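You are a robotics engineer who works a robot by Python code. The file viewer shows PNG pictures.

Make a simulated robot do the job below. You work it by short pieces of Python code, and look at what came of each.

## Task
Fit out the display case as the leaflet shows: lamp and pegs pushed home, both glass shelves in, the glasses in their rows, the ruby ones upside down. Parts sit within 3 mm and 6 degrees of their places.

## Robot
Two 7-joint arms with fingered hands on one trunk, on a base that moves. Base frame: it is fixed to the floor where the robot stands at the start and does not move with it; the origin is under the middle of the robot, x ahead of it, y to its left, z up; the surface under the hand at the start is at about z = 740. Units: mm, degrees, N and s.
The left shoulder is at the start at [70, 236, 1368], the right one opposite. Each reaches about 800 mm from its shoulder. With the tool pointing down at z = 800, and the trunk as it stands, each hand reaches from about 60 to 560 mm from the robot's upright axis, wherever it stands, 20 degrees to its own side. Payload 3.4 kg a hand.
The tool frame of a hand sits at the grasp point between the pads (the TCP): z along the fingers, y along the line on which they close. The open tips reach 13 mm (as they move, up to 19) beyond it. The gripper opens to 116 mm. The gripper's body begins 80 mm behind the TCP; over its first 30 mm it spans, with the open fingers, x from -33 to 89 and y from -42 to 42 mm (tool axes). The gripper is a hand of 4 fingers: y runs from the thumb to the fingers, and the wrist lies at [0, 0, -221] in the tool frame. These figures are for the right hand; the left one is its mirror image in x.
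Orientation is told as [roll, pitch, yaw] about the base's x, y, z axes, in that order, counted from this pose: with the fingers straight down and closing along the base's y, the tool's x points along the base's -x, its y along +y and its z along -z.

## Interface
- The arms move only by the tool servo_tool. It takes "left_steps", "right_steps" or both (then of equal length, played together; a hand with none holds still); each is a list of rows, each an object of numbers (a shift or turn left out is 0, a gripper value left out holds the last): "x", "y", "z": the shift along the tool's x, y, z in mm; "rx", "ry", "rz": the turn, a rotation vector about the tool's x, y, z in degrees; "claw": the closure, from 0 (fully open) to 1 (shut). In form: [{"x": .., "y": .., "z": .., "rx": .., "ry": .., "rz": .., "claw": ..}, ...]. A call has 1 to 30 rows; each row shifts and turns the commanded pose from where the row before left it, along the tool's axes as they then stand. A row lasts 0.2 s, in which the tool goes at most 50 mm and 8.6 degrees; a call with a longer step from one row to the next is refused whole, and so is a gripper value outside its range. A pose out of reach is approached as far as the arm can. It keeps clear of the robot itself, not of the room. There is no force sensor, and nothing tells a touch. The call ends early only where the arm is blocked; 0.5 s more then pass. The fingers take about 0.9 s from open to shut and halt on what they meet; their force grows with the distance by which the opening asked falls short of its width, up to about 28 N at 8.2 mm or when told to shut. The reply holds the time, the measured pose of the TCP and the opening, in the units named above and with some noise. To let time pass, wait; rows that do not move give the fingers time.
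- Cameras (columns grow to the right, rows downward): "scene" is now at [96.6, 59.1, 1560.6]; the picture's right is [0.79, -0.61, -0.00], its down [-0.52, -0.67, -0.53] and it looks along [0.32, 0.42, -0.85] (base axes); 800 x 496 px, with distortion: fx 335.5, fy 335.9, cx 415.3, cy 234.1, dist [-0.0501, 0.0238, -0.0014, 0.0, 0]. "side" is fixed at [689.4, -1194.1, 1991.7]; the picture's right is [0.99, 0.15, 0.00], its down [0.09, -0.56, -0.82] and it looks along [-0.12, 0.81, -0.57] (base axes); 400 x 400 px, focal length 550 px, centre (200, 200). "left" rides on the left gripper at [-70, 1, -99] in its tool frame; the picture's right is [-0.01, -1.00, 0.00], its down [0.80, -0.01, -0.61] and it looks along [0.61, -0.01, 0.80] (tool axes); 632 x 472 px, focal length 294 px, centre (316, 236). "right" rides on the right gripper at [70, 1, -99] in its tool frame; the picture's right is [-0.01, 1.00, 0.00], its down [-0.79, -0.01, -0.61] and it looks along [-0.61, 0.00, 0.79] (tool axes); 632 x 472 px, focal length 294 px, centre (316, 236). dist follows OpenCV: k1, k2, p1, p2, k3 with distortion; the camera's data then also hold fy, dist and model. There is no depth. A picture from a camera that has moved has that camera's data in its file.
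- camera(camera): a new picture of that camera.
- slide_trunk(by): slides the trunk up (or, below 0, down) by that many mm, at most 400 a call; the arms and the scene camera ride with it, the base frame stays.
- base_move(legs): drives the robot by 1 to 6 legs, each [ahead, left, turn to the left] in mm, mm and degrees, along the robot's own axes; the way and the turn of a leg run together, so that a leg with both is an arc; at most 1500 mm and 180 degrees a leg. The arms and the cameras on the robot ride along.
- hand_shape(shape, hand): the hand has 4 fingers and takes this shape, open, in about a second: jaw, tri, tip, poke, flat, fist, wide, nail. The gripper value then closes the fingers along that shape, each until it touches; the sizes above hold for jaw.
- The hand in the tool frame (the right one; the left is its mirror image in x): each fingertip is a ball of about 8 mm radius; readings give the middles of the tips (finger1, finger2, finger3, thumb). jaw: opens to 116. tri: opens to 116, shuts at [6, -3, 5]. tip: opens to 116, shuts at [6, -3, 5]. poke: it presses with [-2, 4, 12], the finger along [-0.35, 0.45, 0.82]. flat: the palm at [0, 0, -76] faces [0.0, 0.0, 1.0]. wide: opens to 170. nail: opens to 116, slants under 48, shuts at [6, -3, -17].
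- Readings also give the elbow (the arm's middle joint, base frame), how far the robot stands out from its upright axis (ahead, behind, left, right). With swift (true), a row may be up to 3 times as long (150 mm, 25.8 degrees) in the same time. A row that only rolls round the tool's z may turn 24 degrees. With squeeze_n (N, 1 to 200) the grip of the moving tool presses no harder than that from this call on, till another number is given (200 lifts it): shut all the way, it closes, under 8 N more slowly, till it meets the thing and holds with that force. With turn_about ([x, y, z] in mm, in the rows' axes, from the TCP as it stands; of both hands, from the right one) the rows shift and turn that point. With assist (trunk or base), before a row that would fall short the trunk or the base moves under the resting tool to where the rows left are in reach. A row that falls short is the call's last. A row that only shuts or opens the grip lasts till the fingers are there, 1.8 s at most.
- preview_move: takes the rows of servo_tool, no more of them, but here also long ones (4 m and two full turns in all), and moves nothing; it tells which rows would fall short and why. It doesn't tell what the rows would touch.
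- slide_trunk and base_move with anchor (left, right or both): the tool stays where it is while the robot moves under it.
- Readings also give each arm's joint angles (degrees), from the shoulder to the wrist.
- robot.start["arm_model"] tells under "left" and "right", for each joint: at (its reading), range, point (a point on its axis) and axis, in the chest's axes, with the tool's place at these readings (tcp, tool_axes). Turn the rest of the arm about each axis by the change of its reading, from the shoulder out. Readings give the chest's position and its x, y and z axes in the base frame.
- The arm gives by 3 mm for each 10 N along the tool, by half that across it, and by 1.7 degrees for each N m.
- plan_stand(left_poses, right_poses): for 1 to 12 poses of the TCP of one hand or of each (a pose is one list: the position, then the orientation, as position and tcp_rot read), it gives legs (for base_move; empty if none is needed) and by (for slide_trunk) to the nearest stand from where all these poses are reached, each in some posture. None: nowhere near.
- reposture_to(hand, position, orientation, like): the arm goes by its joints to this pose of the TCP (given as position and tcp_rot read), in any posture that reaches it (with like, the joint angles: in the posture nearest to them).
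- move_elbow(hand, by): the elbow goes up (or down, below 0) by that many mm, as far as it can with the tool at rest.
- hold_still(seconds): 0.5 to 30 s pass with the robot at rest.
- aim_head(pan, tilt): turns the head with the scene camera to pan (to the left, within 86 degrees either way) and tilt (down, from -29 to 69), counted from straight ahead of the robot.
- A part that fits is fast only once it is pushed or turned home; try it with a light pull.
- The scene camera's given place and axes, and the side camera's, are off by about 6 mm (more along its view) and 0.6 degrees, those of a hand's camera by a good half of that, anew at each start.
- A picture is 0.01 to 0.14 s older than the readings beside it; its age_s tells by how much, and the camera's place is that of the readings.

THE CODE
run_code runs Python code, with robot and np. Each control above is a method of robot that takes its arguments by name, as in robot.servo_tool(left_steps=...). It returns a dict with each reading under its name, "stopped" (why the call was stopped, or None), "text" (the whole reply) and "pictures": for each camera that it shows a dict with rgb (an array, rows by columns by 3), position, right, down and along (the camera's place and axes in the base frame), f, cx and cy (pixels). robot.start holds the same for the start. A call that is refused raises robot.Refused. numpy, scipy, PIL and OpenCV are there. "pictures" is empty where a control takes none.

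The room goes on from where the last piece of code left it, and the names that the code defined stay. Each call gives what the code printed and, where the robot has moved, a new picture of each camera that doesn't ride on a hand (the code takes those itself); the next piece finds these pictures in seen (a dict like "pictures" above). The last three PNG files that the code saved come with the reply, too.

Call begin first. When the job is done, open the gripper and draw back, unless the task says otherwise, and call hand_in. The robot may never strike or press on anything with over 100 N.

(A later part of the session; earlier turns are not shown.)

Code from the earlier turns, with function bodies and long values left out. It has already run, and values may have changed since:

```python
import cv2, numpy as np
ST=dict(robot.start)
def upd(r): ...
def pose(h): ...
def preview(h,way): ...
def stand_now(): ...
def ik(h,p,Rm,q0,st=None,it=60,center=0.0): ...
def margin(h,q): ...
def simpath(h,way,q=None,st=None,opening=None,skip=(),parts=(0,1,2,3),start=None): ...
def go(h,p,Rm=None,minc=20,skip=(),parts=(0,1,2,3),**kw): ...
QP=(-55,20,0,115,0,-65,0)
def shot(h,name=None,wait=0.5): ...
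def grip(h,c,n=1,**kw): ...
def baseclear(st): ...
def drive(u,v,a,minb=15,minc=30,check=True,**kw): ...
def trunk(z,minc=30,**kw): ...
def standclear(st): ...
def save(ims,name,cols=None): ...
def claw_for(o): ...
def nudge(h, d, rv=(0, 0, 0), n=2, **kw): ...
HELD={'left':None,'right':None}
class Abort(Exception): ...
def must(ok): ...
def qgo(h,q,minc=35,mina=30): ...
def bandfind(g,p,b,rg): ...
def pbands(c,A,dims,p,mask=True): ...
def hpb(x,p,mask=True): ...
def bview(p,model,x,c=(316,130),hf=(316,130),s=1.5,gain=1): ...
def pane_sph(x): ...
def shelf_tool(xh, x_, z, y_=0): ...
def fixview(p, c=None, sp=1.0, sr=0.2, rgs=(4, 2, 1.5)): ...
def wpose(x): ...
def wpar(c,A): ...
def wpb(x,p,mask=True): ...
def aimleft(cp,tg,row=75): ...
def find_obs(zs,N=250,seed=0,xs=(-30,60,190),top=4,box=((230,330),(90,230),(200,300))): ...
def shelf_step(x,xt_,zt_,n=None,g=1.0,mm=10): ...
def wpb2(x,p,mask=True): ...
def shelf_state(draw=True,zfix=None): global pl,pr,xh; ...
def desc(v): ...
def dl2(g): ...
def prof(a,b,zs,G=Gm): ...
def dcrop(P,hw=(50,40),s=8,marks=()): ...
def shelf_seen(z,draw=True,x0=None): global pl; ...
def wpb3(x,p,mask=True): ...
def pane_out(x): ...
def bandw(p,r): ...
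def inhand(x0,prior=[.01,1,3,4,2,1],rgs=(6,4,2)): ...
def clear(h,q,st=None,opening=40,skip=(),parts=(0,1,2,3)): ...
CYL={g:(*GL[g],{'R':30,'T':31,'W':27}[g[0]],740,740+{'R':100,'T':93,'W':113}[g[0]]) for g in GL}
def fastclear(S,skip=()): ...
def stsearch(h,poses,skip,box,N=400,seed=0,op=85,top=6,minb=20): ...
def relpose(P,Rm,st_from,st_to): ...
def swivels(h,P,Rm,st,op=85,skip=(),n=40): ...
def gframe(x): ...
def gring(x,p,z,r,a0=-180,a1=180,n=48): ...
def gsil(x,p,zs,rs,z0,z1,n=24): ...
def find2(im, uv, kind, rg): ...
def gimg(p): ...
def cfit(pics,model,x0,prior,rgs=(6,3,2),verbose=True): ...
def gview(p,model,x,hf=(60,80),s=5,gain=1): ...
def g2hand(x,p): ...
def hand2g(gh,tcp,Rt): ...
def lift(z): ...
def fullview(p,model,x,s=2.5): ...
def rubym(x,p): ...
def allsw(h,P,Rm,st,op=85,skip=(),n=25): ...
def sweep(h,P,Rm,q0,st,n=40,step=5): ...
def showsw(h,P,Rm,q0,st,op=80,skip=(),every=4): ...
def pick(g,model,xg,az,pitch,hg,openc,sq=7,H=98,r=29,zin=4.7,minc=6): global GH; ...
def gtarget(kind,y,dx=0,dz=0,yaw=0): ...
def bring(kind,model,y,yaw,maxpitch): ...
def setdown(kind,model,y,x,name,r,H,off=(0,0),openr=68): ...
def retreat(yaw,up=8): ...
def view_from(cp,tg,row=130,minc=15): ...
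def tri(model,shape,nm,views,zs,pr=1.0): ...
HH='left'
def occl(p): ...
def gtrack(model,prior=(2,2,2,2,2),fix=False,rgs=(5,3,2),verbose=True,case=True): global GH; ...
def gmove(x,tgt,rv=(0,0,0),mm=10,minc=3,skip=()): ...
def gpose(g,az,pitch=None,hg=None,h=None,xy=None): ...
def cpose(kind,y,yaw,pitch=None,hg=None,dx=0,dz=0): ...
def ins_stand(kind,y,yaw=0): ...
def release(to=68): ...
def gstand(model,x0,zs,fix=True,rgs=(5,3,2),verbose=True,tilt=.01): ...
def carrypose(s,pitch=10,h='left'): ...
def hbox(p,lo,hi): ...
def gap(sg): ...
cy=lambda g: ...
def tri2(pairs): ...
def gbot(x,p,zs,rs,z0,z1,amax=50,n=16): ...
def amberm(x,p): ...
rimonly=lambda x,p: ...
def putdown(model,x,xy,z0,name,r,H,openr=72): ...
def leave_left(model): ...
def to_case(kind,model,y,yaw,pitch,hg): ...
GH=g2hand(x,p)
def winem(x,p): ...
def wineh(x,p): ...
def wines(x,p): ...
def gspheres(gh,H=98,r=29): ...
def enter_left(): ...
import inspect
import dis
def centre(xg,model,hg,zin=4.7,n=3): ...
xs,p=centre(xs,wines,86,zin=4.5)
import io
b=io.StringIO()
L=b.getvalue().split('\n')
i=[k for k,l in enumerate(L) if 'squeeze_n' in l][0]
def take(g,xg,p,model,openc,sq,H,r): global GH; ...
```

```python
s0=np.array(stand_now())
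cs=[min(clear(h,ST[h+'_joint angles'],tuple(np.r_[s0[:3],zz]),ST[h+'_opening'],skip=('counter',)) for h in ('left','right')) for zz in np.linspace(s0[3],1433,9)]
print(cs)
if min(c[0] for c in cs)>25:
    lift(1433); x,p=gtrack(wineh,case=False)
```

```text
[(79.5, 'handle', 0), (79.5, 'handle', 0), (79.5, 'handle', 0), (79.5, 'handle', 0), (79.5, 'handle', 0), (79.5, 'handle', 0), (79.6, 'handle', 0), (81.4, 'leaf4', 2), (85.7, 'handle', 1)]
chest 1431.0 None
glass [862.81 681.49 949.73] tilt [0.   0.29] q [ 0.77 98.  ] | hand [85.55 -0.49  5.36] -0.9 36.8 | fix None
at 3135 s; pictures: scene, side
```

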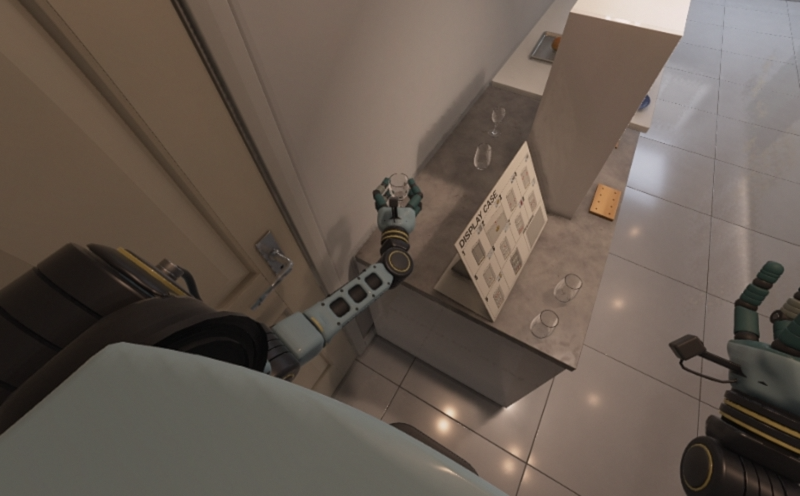

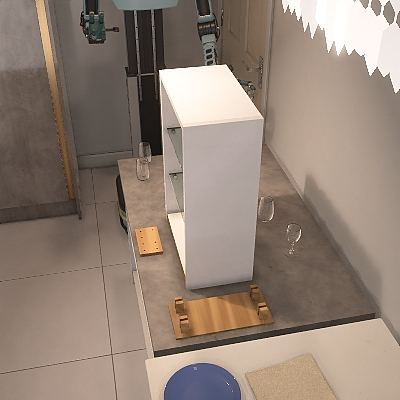

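```python
x,p=leave_left(wineh); print(stand_now())
```

```text
base [ 506.04 1297.44  -90.4 ]
[-22.  23.  -8. 112.  99.  16.  10.]
glass [ 769.76  776.01 1046.6 ] tilt [0.57 0.52] q [ 0.8 97. ] | hand [85.74 -0.87  5.16] -0.6 36.8 | fix None
base [ 489.41 1153.82  -90.1 ]
base [ 390.52 1132.28  -89.9 ]
base [ 394.79 1135.9   -69.3 ]
base [ 271.37 1092.15  -69.5 ]
base [ 146.95 1043.86  -69.4 ]
base [ 15.27 999.52 -69.4 ]
base [-114.81  945.36  -68.8 ]
base [-262.87  855.03  -70.2 ]
glass [ 171.05  454.26 1046.95] tilt [-0.06  0.41] q [ 0.86 96.  ] | hand [85.52 -0.62  5.39] -0.9 36.8 | fix None
(np.float64(-262.8370202408912), np.float64(855.1275172691435), np.float64(-70.19999999999999), 1430.9)
at 3157 s; pictures: scene, side
```

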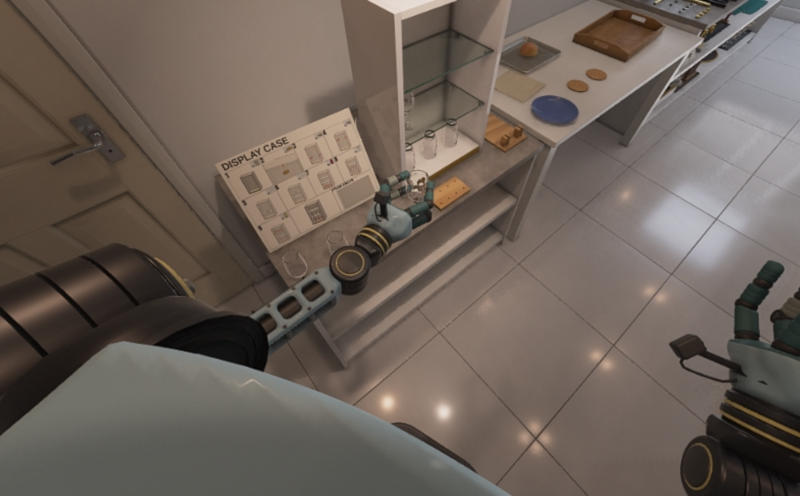

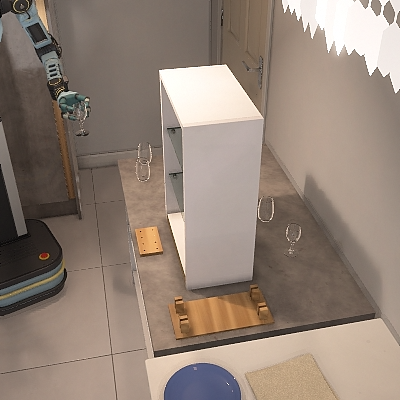

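```python
to_case('W',wineh,0,0,1,86); x,p=gtrack(wineh,fix=True); save([fullview(p,wineh,x)],'a.png')
```

```text
base [-431.17  595.39  -70.6 ]
base [-431.33  596.09   -0.7 ]
chest 1429.5
[-25.  35. -17. 101.  70.  32.  50.]
[-28.   5.   7. 101. -12.  17. 109.]
base [-323.22 -211.51    0.5 ]
base [-111.19 -206.52    0.6 ]
glass [-89.56   2.25 974.03] tilt [-0.29  0.61] q [ 0.82 84.  ] | hand [84.85 -0.29  4.  ] -0.4 36.6 | fix (array([ 0.1, -0.2,  0.8, -0.1,  0.1, -0.1]), 173, 0.22)
at 3176 s; pictures: scene, side, a.png
```

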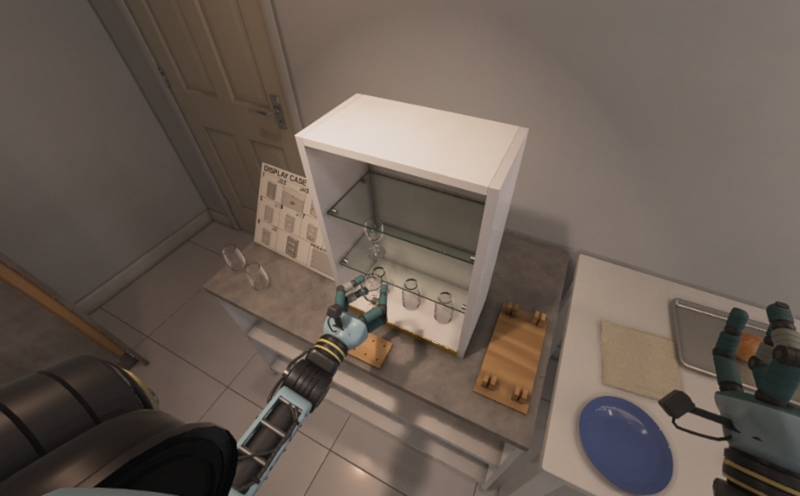

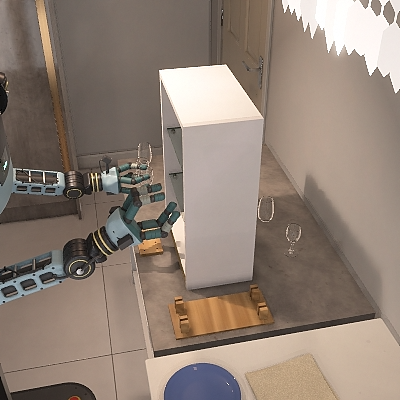

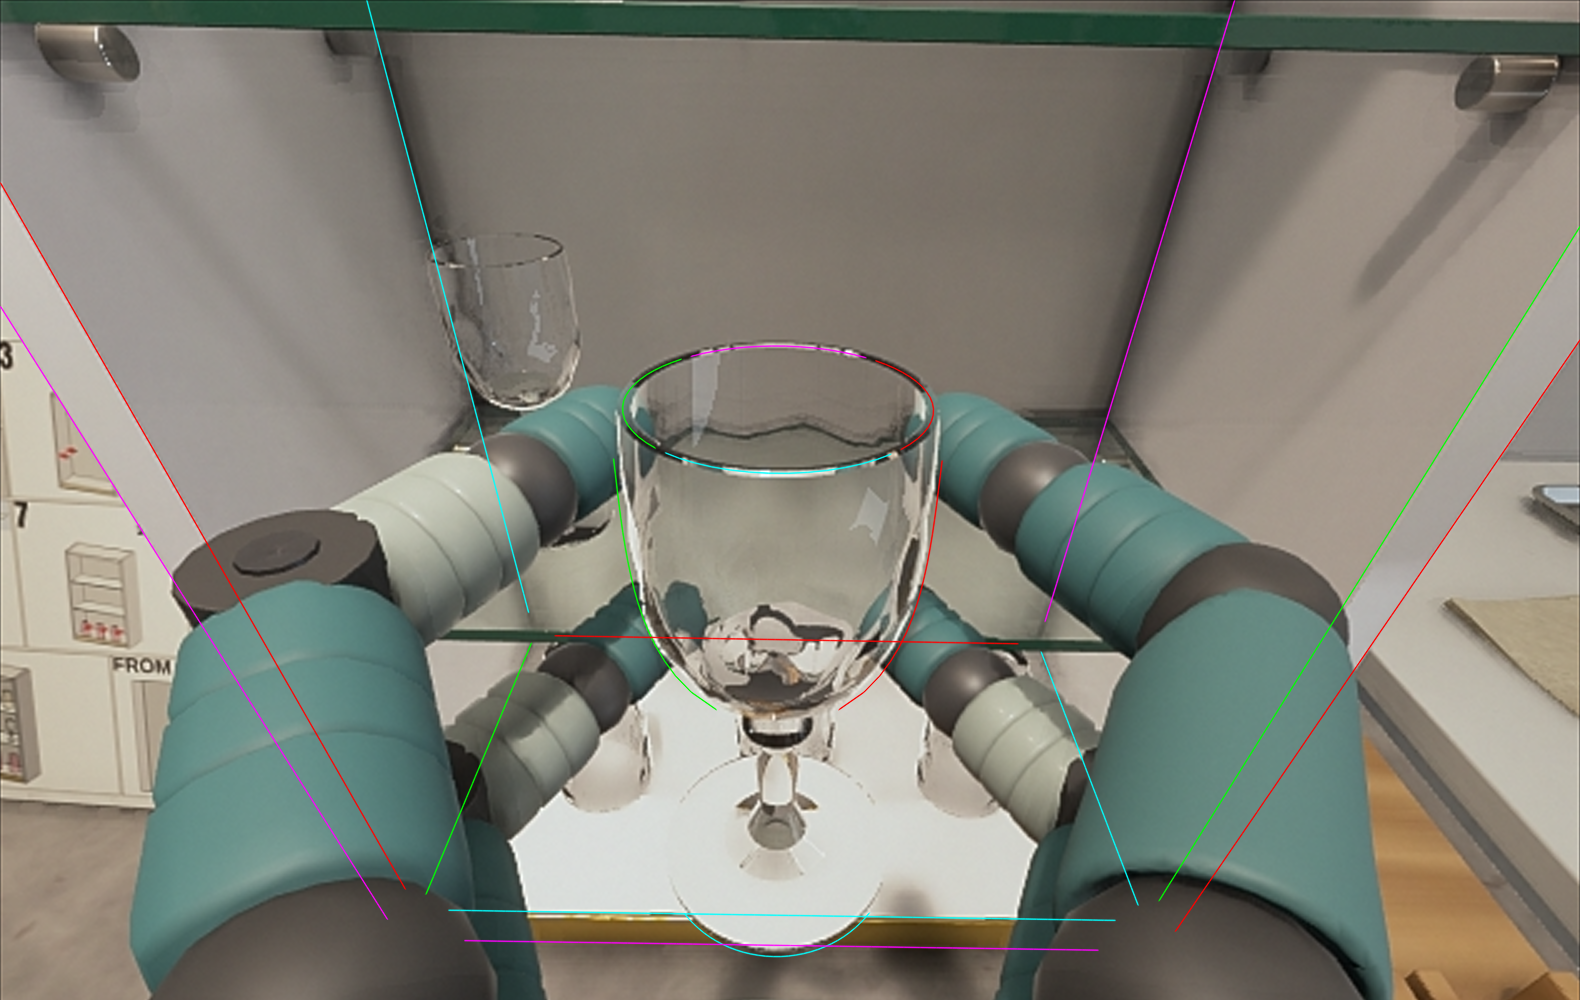

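```python
x=bring('W',wineh,0,0,3); print(x)
```

```text
glass [-89.63   2.61 974.09] tilt [-0.22  0.61] q [ 0.81 83.  ] | hand [84.86 -0.14  4.03] -0.4 36.6 | fix (array([ 0.3, -0.1,  0.6, -0.1,  0. ,  0. ]), 163, 0.2)
glass [-48.05  -1.38 960.58] tilt [-0.08 -0.45] q [  0.93 107.  ] | hand [85.17 -0.26  5.68] -0.9 36.6 | fix (array([-0.2, -0.1,  0.1, -0. , -0.1, -0.1]), 53, 0.25)
clear (3.9, 'shelf1', 3)
glass [ 43.12   1.43 957.2 ] tilt [ 0.02 -0.37] q [  0.84 106.  ] | hand [85.03 -0.19  5.59] -0.8 36.6 | fix None
clear (19.4, 'shelf2', 2)
glass [ 89.41  -0.22 955.66] tilt [-0.   -0.45] q [  0.82 101.  ] | hand [85.07 -0.14  5.7 ] -0.9 36.6 | fix None
[533.23  94.58 955.66  -0.    -0.45]
at 3183 s; pictures: scene, side, a.png
```

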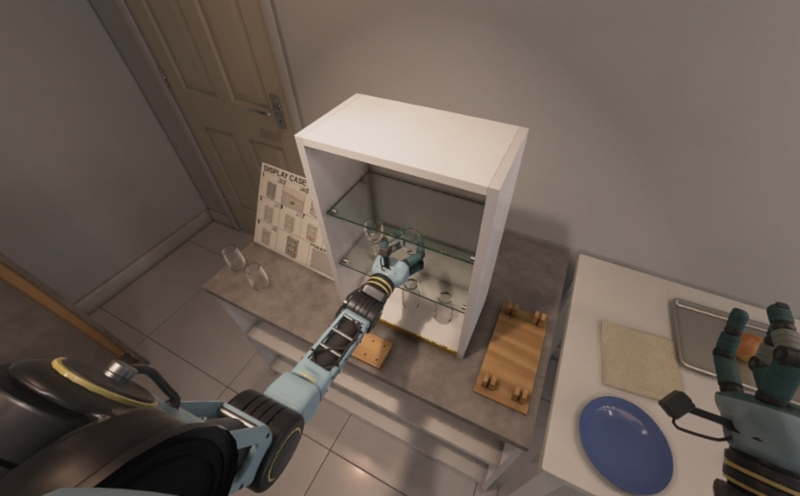

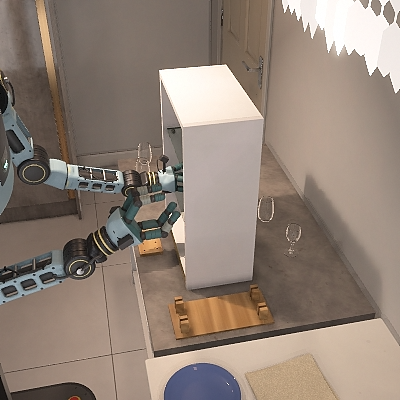

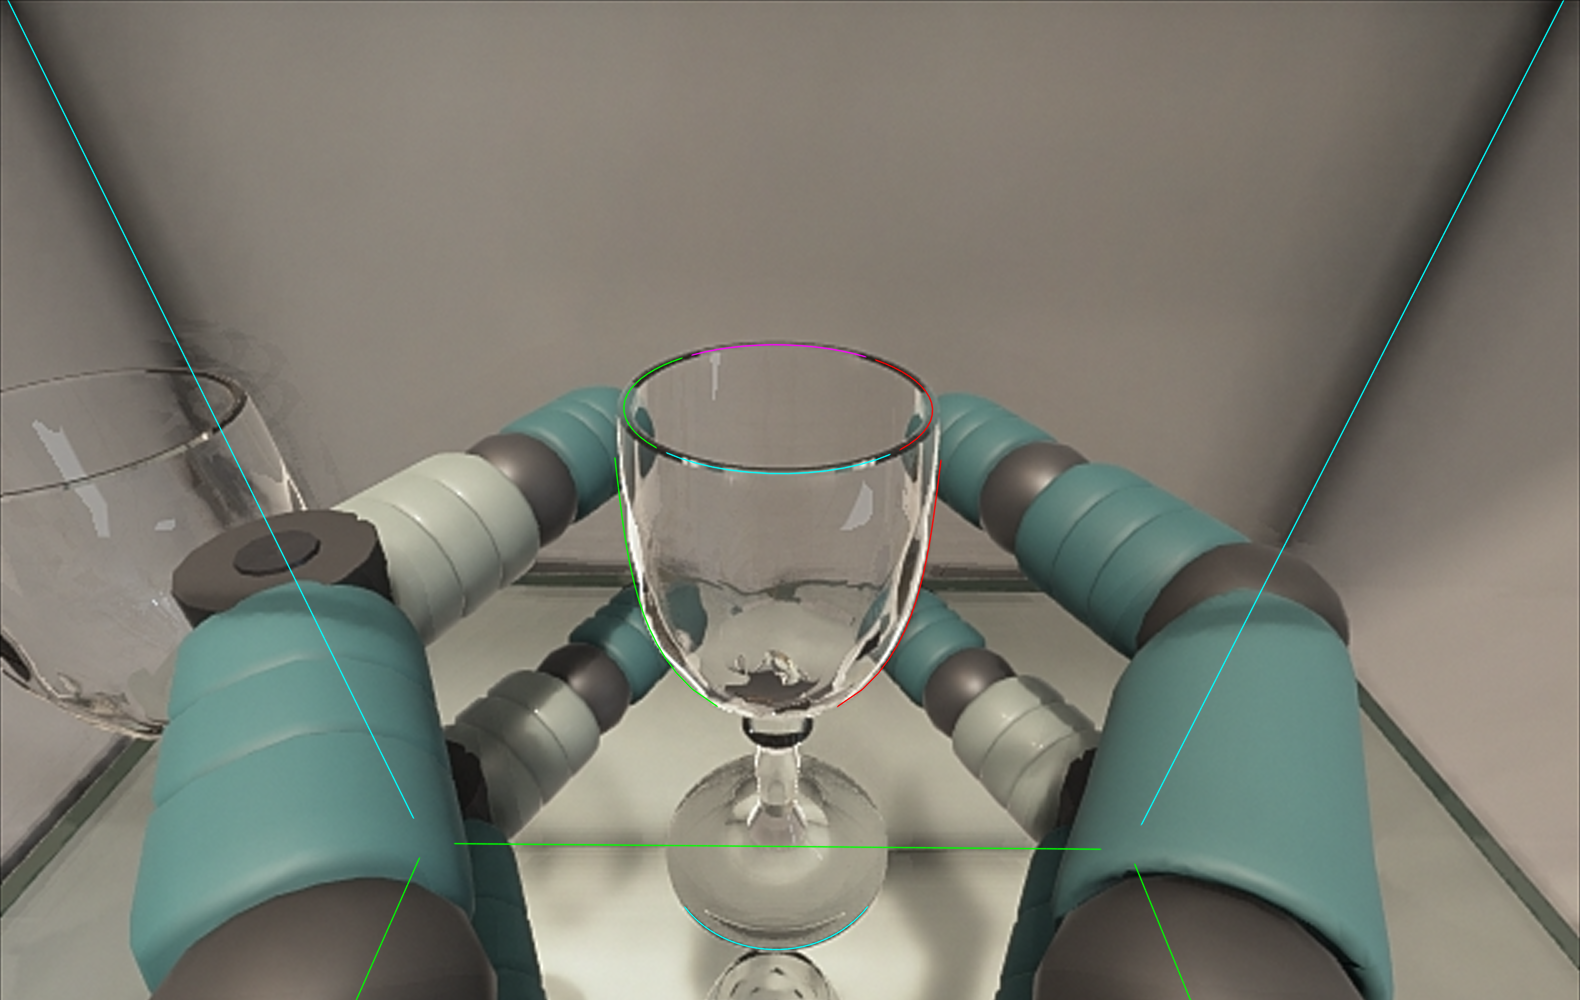

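```python
x=setdown('W',wineh,0,x,'Wb',26,112,off=(-0.3,0),openr=62); print(x)
```

```text
glass [ 88.51   0.52 950.71] tilt [ 0.05 -0.77] q [ 0.86 93.  ] | hand [85.19 -0.11  6.75] -1.3 36.6 | fix None
glass [ 89.1    0.91 949.49] tilt [ 0.03 -0.72] q [ 0.88 95.  ] | hand [84.84 -0.08  6.38] -1.0 36.6 | fix None
open 61.2
stands [ 89.01   0.37 948.93] q [  0.79 121.  ] | fix None cam [ 429.   93. 1102.]
[532.83  95.16 948.93   0.    -0.  ]
at 3188 s; pictures: scene, side, a.png
```

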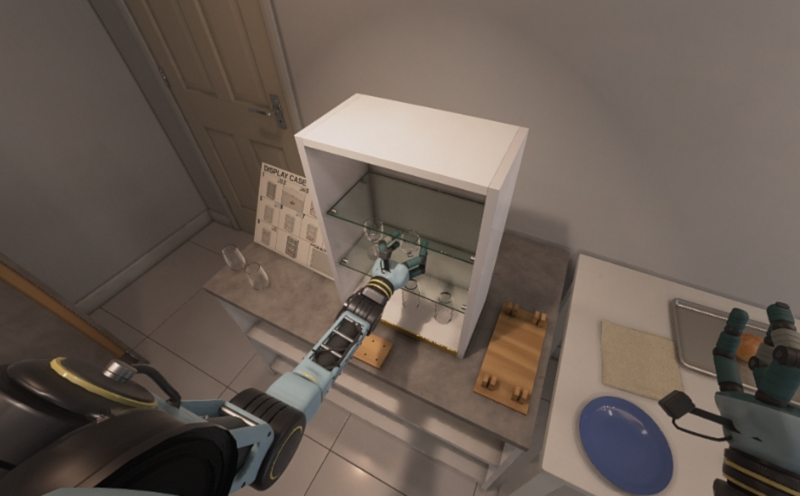

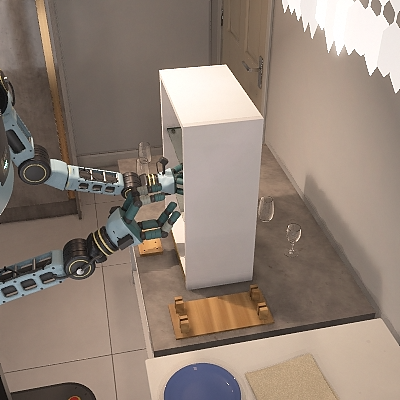

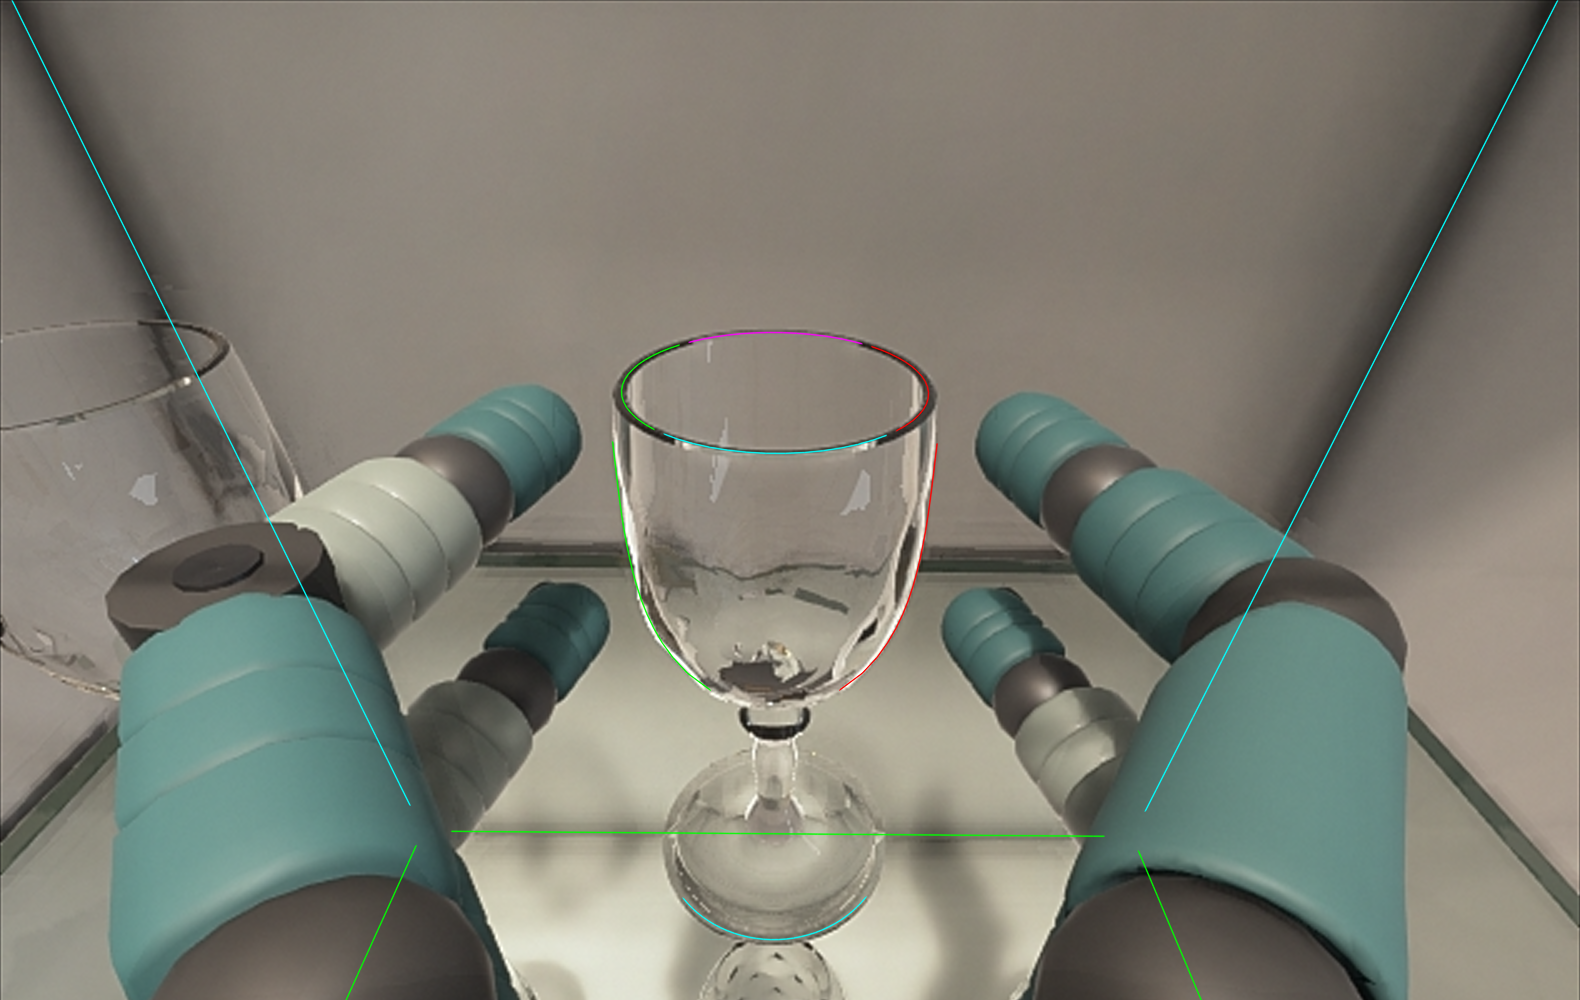

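```python
r=retreat(0,up=3); print(r); 
```

```text
None
at 3193 s; pictures: scene, side
```

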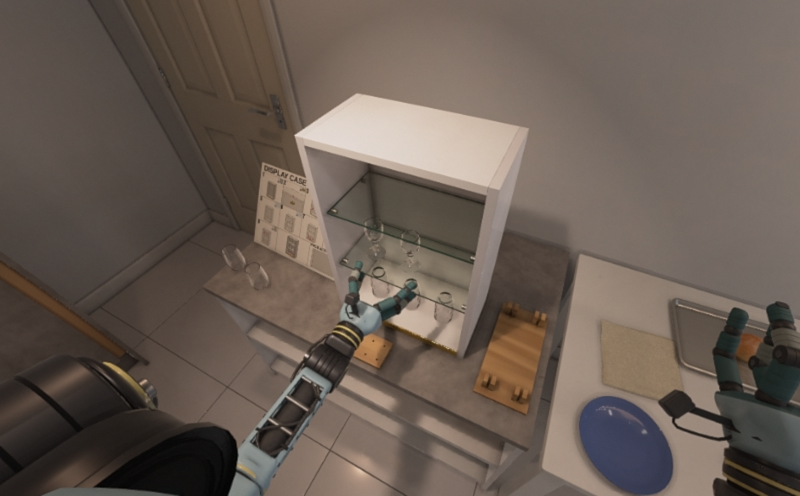

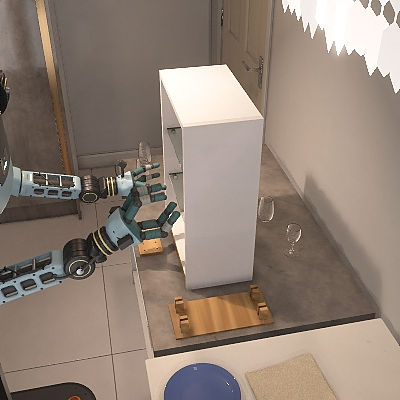

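```python
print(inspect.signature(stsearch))
HH='right'
res=[]
q00=np.array([55,96,-100,61,39,59,144.])
for az in (65,72,80):
    Pg,Rg=gpose('W3',az,1,86); Pp=Pg-Rg[:,2]*75
    for u in (-3,-30):
      for v in (-420,-360,-300,-240):
        for a in (60,73,85):
          for z in (1000,1040,1080):
            st=(u,v,a,z)
            if baseclear(st)[0]<22: continue
            o=sweep('right',Pp,Rg,q00,st,n=12,step=8)
            best=None
            for q in o[::2]:
                q2,ok=ik('right',Pg,Rg,q,st)
                if not ok: continue
                c=min(clear('right',qq,st,72,skip=('W3',)) for qq in (q,q2)); m=min(margin('right',q),margin('right',q2))
                sc=min(c[0],40)+min(m,25)-max(0,25-min(abs(q[5]),abs(q2[5])))*0.5-max(0,35-q2[3])
                if best is None or sc>best[0]: best=(sc,az,st,q,q2,c,m)
            if best: res.append(best)
res.sort(key=lambda r:-r[0])
for r in res[:14]: print(round(r[0]),r[1],r[2],np.round(r[3]),np.round(r[4]),r[5],round(r[6]),baseclear(r[2]))
```

```text
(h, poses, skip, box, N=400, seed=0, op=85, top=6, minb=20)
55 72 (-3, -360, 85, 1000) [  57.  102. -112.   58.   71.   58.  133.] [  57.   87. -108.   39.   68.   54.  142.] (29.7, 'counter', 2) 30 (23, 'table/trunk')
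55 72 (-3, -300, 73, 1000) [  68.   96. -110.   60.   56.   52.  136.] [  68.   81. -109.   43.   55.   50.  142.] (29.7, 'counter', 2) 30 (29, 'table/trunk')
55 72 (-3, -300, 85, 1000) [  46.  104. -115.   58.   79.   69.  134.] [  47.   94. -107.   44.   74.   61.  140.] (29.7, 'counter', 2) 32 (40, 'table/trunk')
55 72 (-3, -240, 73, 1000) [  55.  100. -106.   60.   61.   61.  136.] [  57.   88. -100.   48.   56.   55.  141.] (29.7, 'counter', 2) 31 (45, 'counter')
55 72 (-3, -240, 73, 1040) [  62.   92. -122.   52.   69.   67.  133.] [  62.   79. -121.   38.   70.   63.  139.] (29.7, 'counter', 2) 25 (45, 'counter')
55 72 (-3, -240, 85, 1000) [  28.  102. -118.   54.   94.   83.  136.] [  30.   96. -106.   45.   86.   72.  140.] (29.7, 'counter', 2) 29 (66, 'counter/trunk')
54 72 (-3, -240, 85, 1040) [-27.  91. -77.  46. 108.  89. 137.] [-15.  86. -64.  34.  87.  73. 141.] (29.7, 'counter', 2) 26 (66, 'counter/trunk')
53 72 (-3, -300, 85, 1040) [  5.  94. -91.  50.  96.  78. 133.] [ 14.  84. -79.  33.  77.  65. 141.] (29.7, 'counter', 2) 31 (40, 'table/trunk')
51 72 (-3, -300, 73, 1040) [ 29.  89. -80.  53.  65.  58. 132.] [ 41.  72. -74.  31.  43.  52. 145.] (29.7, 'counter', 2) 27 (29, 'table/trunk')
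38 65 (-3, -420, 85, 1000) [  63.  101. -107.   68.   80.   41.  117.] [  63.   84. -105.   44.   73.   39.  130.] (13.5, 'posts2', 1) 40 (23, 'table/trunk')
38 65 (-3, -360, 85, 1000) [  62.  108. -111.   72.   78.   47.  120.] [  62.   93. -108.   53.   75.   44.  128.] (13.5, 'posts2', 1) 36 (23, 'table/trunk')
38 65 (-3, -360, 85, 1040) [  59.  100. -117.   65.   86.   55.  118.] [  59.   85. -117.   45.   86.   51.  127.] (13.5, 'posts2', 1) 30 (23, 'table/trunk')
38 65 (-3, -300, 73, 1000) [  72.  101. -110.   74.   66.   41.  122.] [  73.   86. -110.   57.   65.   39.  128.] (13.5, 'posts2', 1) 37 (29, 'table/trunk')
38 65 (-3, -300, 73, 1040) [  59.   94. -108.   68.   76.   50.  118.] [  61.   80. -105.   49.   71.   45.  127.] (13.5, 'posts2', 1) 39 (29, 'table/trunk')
at 3193 s; pictures: none, as the robot has not moved
```

```python
stG=(-3,-250,73,1010)
Pg,Rg=gpose('W3',72,1,86); Pp=Pg-Rg[:,2]*75
qW,ok=ik('right',Pp,Rg,[55,100,-106,60,61,61,136],stG); print(np.round(qW),ok,clear('right',qW,stG,72))
must(drive(-430,-210,0,minc=15))
grip('left',claw_for(40))
must(qgo('left',QP))
must(drive(-430,-420,73))
print(stand_now())
must(qgo('right',qW))
print(np.round(ST['right_joint angles']),pose('right')[0])
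```

```text
[  55.   98. -107.   58.   62.   61.  135.] True (31.0, 'counter', 2)
base [-432.16 -211.98   -0.4 ]
  q [-55.  20.  -0. 115.  -0. -65.   1.] f 1
base [-430.47 -416.97   73.5 ]
(np.float64(-430.4718212234373), np.float64(-416.9690409761581), np.float64(73.5), 1430.1)
  q [  4.  41. -42. 103.  25.  34.  54.] f 0.4
  q [ 36.  78. -83.  76.  50.  50. 106.] f 0.65
  q [ 40.  98. -95.  60.  66.  62. 133.] f 1
[ 40.  98. -95.  60.  66.  62. 133.] [ 382.39 -233.15 1242.9 ]
at 3211 s; pictures: scene, side
```

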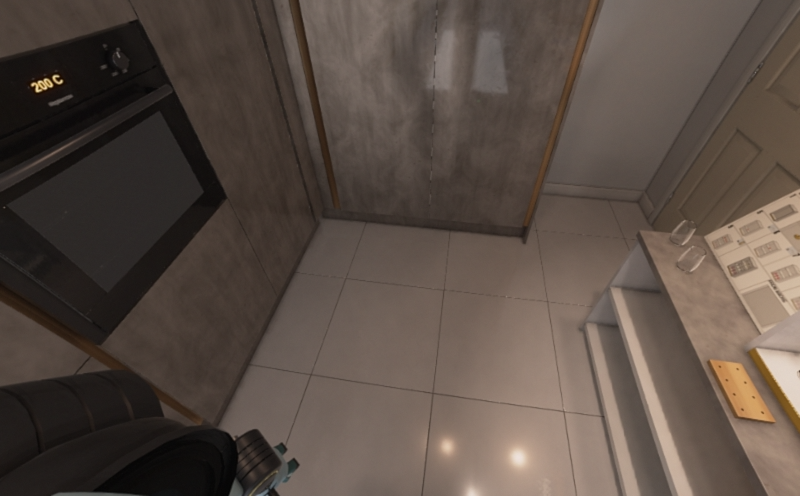

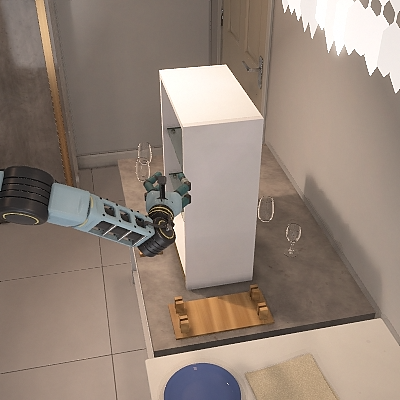

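```python
upd(robot.aim_head(pan=-55,tilt=35))
grip('right',claw_for(72))
must(trunk(1150))
must(drive(-200,-415,73)); must(drive(-8,-412,73,minb=15))
print(stand_now(),pose('right')[0],np.round(ST['right_joint angles']))
p=shot('right')
x0=np.array([837,4,740,0,0.])
save([fullview(p,wines,x0)],'a.png')
```

```text
chest 1149.8
base [-196.35 -419.45   72.9 ]
base [  -6.2  -412.32   72.7 ]
(np.float64(-6.197208714861294), np.float64(-412.31789265582984), np.float64(72.69999999999999), 1150.7) [ 811.36 -235.54  961.6 ] [ 40.  97. -96.  59.  67.  62. 133.]
at 3223 s; pictures: scene, side, a.png
```

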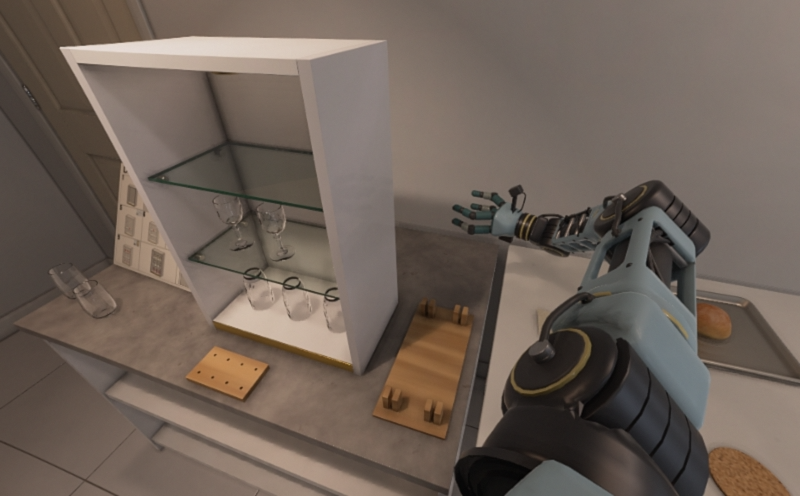

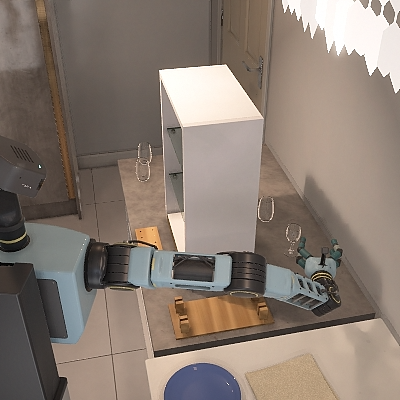

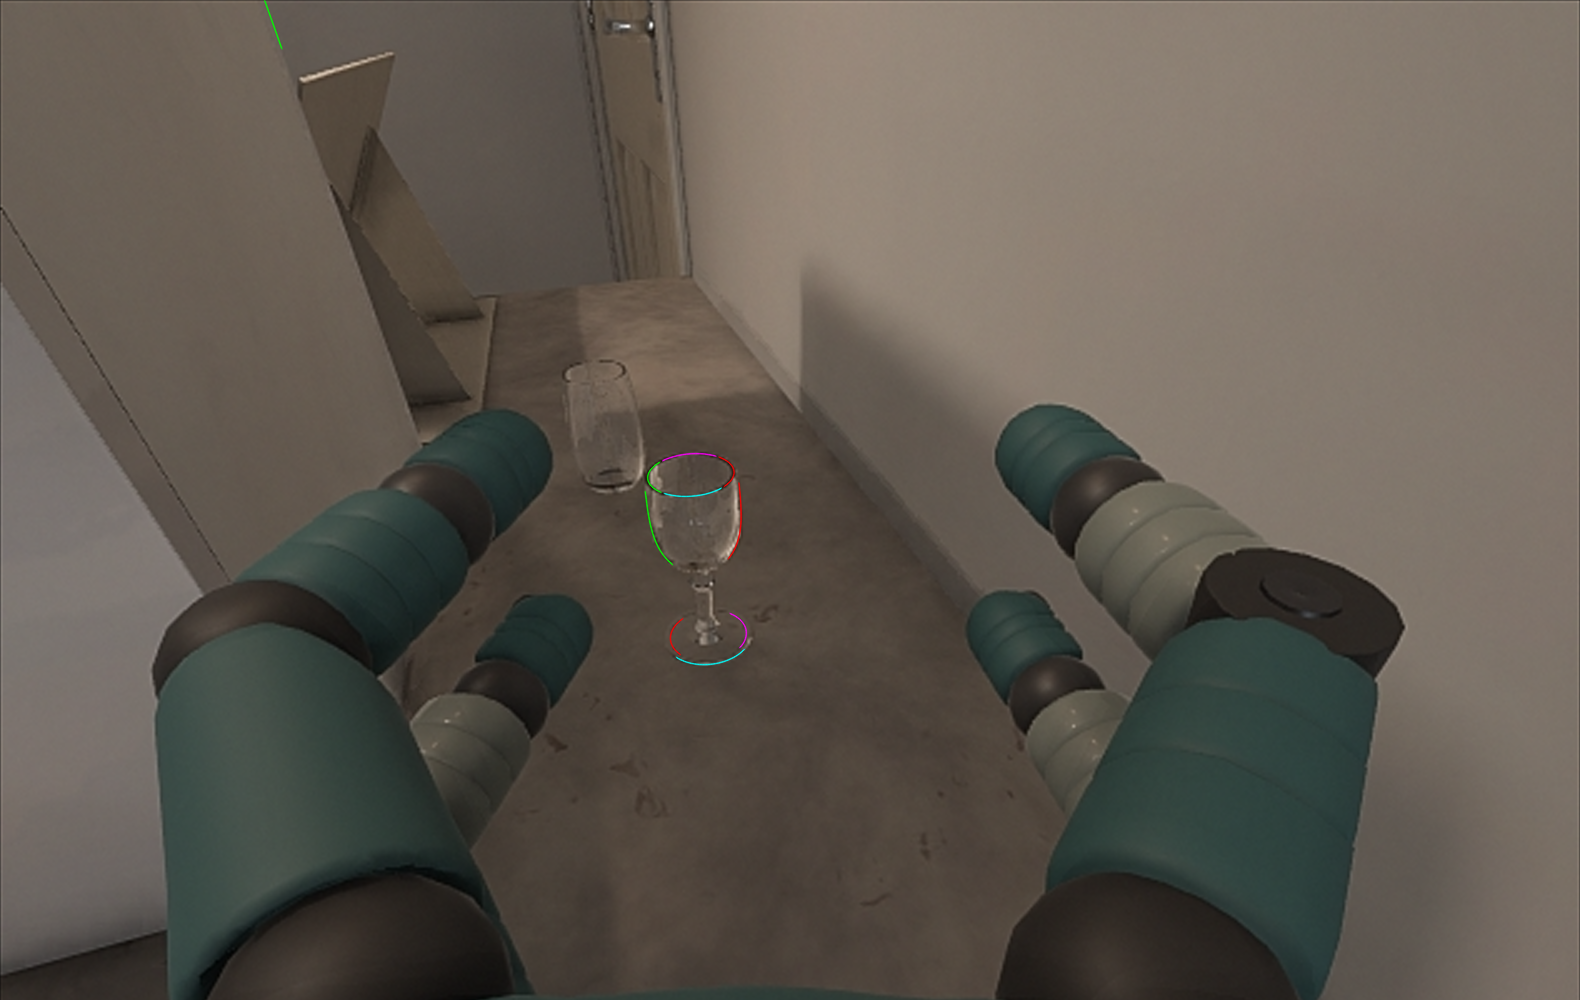

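```python
xg=cfit([p],wines,x0,[4,4,1,.01,.01],rgs=(4,3,2)); 
xT=cfit([p],amberm,[807,214,740,0,0],[5,5,1,.01,.01],rgs=(4,3,2))
ims=[gview(p,wines,xg,(40,60),7),gview(p,amberm,xT,(40,60),7)]
must(drive(-6,-255,73))
p=shot('right'); xg=cfit([p],wines,xg,[4,4,1,.01,.01],rgs=(4,3,2)); ims.append(gview(p,wines,xg,(50,70),6)); save(ims,'a.png')
CYL['W3']=(*xg[:2],27,740,853)
s=stand_now(); print(s,pose('right')[0])
for z in (1100,1050,1030,1015): print(z,standclear((*s[:3],z)))
```

```text
cfit [836.53   4.26 740.01  -0.    -0.  ] n [[18, 17, 12, 11, 18, 18, 21, 3, 6]] med 0.13 inl 0.96
cfit [806.99 208.37 740.1   -0.    -0.  ] n [[40, 8, 16, 24, 18]] med 0.24 inl 0.88
base [  -5.33 -248.87   72.8 ]
cfit [836.33   2.64 739.92  -0.    -0.  ] n [[18, 18, 14, 14, 17, 17, 10, 18, 15]] med 0.16 inl 0.97
(np.float64(-5.3330520924178675), np.float64(-248.8721731238339), np.float64(72.80000000000001), 1151.6) [809.17 -77.56 963.5 ]
1100 ((47, 'counter'), (63.4, 'W3', 3))
1050 ((47, 'counter'), (50.3, 'W3', 3))
1030 ((47, 'counter'), (43.2, 'posts2', 1))
1015 ((47, 'counter'), (30.4, 'posts2', 1))
at 3225 s; pictures: scene, side, a.png
```

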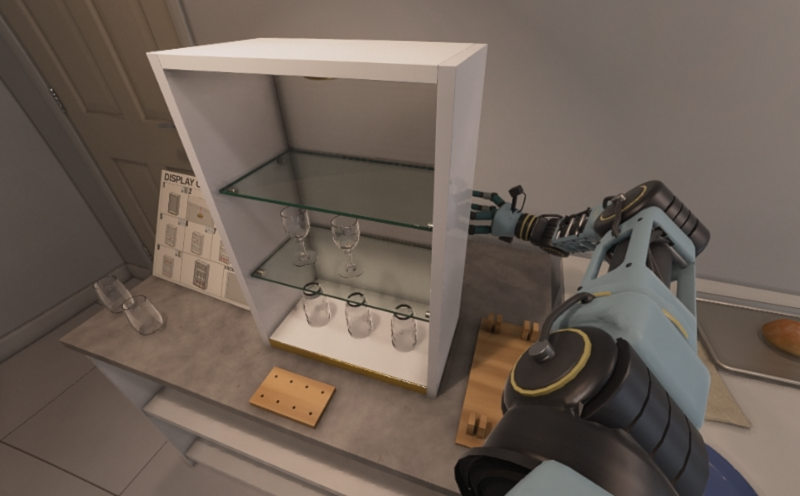

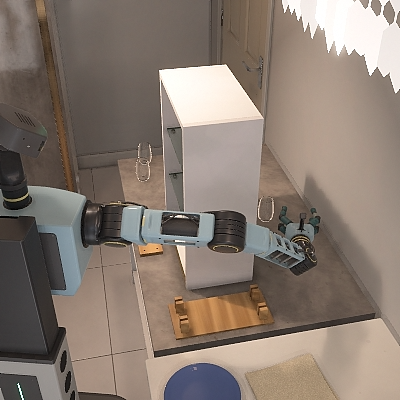

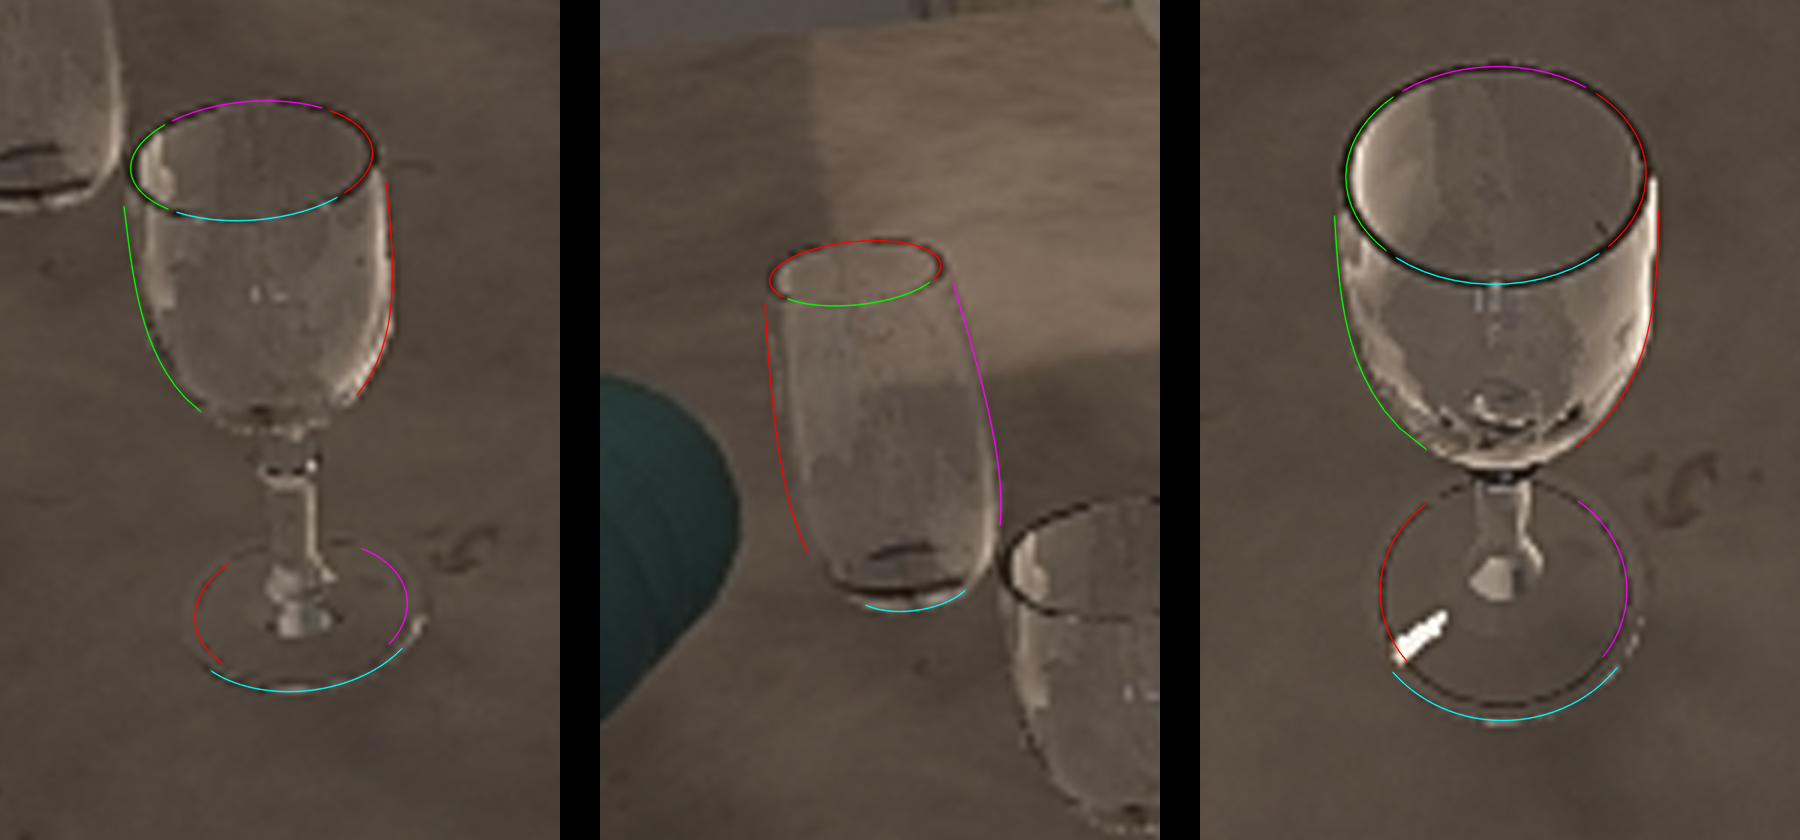

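```python
CYL['T3']=(807,209,31,740,833)
must(trunk(1025))
Pg,Rg=gpose('W3',72,1,86); Pp=Pg-Rg[:,2]*70
print(pose('right')[0],Pp, np.round(ST['right_joint angles']))
print(simpath('right',[(Pp,Rg)])); print(simpath('right',[(Pp,Rg),(Pg,Rg)],skip=('W3',)), preview('right',[(Pp,Rg),(Pg,Rg)]))
```

```text
chest 1024.1
[807.81 -77.47 836.9 ] [813.31 -68.21 827.3 ] [ 39.  97. -95.  59.  67.  63. 133.]
(True, (30.9, 'counter', 2), array([ 38.78,  93.66, -95.49,  54.41,  67.  ,  63.7 , 134.25]), 37.746903449554935)
(True, (29.7, 'counter', 2), array([ 44.63,  82.3 , -89.69,  40.77,  56.07,  56.79, 141.5 ]), 30.50047615795924) every row is in reach
right fingertips at the last pose, as now bent (base frame): [[826.0, 305.0, 845.0], [826.0, 304.0, 807.0], [738.0, 300.0, 807.0], [738.0, 300.0, 845.0]]
at 3227 s; pictures: scene, side
```

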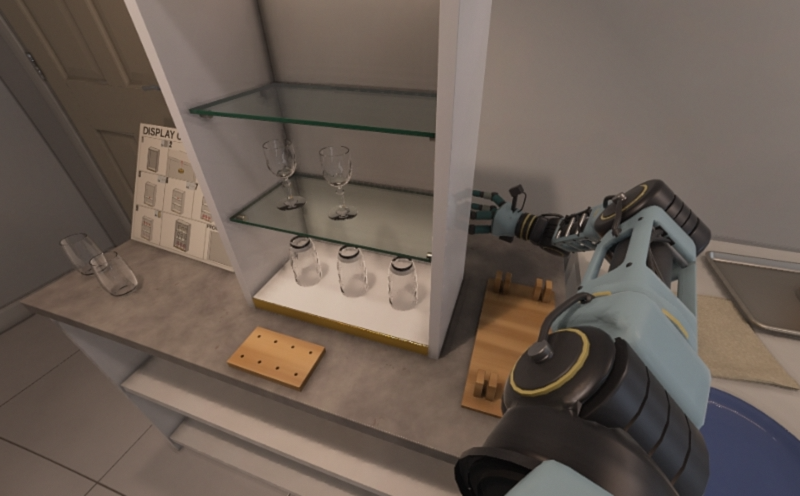

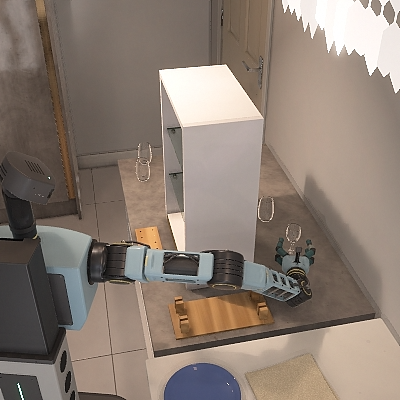

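```python
def approach(g,model,az,pitch,hg,zin=4.6,back=70,minc=8):
    Pg,Rg=gpose(g,az,pitch,hg); must(go(HH,Pg-Rg[:,2]*back,Rg,minc=minc,skip=('counter',),quiet=True))
    xs,p=gstand(model,np.r_[CYL[g][:2],740],740.0,fix=False,verbose=False); print('pre',xs[:3],np.round(cfit.q,2)); im=gview(p,model,xs,(110,170),2.8)
    if cfit.q[0]<0.6 or np.linalg.norm(xs[:2]-CYL[g][:2])>6: save([im],'a.png'); raise Abort()
    CYL[g]=(*xs[:2],*CYL[g][2:]); Pg,Rg=gpose(g,az,pitch,hg)
    must(go(HH,Pg,Rg,minc=minc,skip=('counter',g),mm=14,quiet=True))
    xs,p=centre(xs,model,hg,zin=zin); save([im,gview(p,model,xs,(110,170),2.8)],'a.png'); return xs,p
xs,p=approach('W3',wines,72,1,86); print(ST['right_fingertips'],np.round(ST['right_joint angles']))
```

```text
pre [836.33   2.23 741.32] [  0.97 158.  ]
glass [835.83   2.27 741.68] [  0.81 146.  ] err in tool [ 2.3  -1.62 -0.93]
glass [836.52   2.62 741.12] [  0.89 143.  ] err in tool [-0.85 -0.17 -0.7 ]
glass [836.56   2.07 740.95] [  0.82 148.  ] err in tool [ 0.37  0.54 -0.07]
[[19.6, 43.6, 5.3], [-18.4, 44.1, 4.7], [-19.6, -43.9, 4.8], [18.8, -44.5, 4.9]] [ 44.  83. -89.  42.  56.  56. 141.]
at 3234 s; pictures: scene, side, a.png
```

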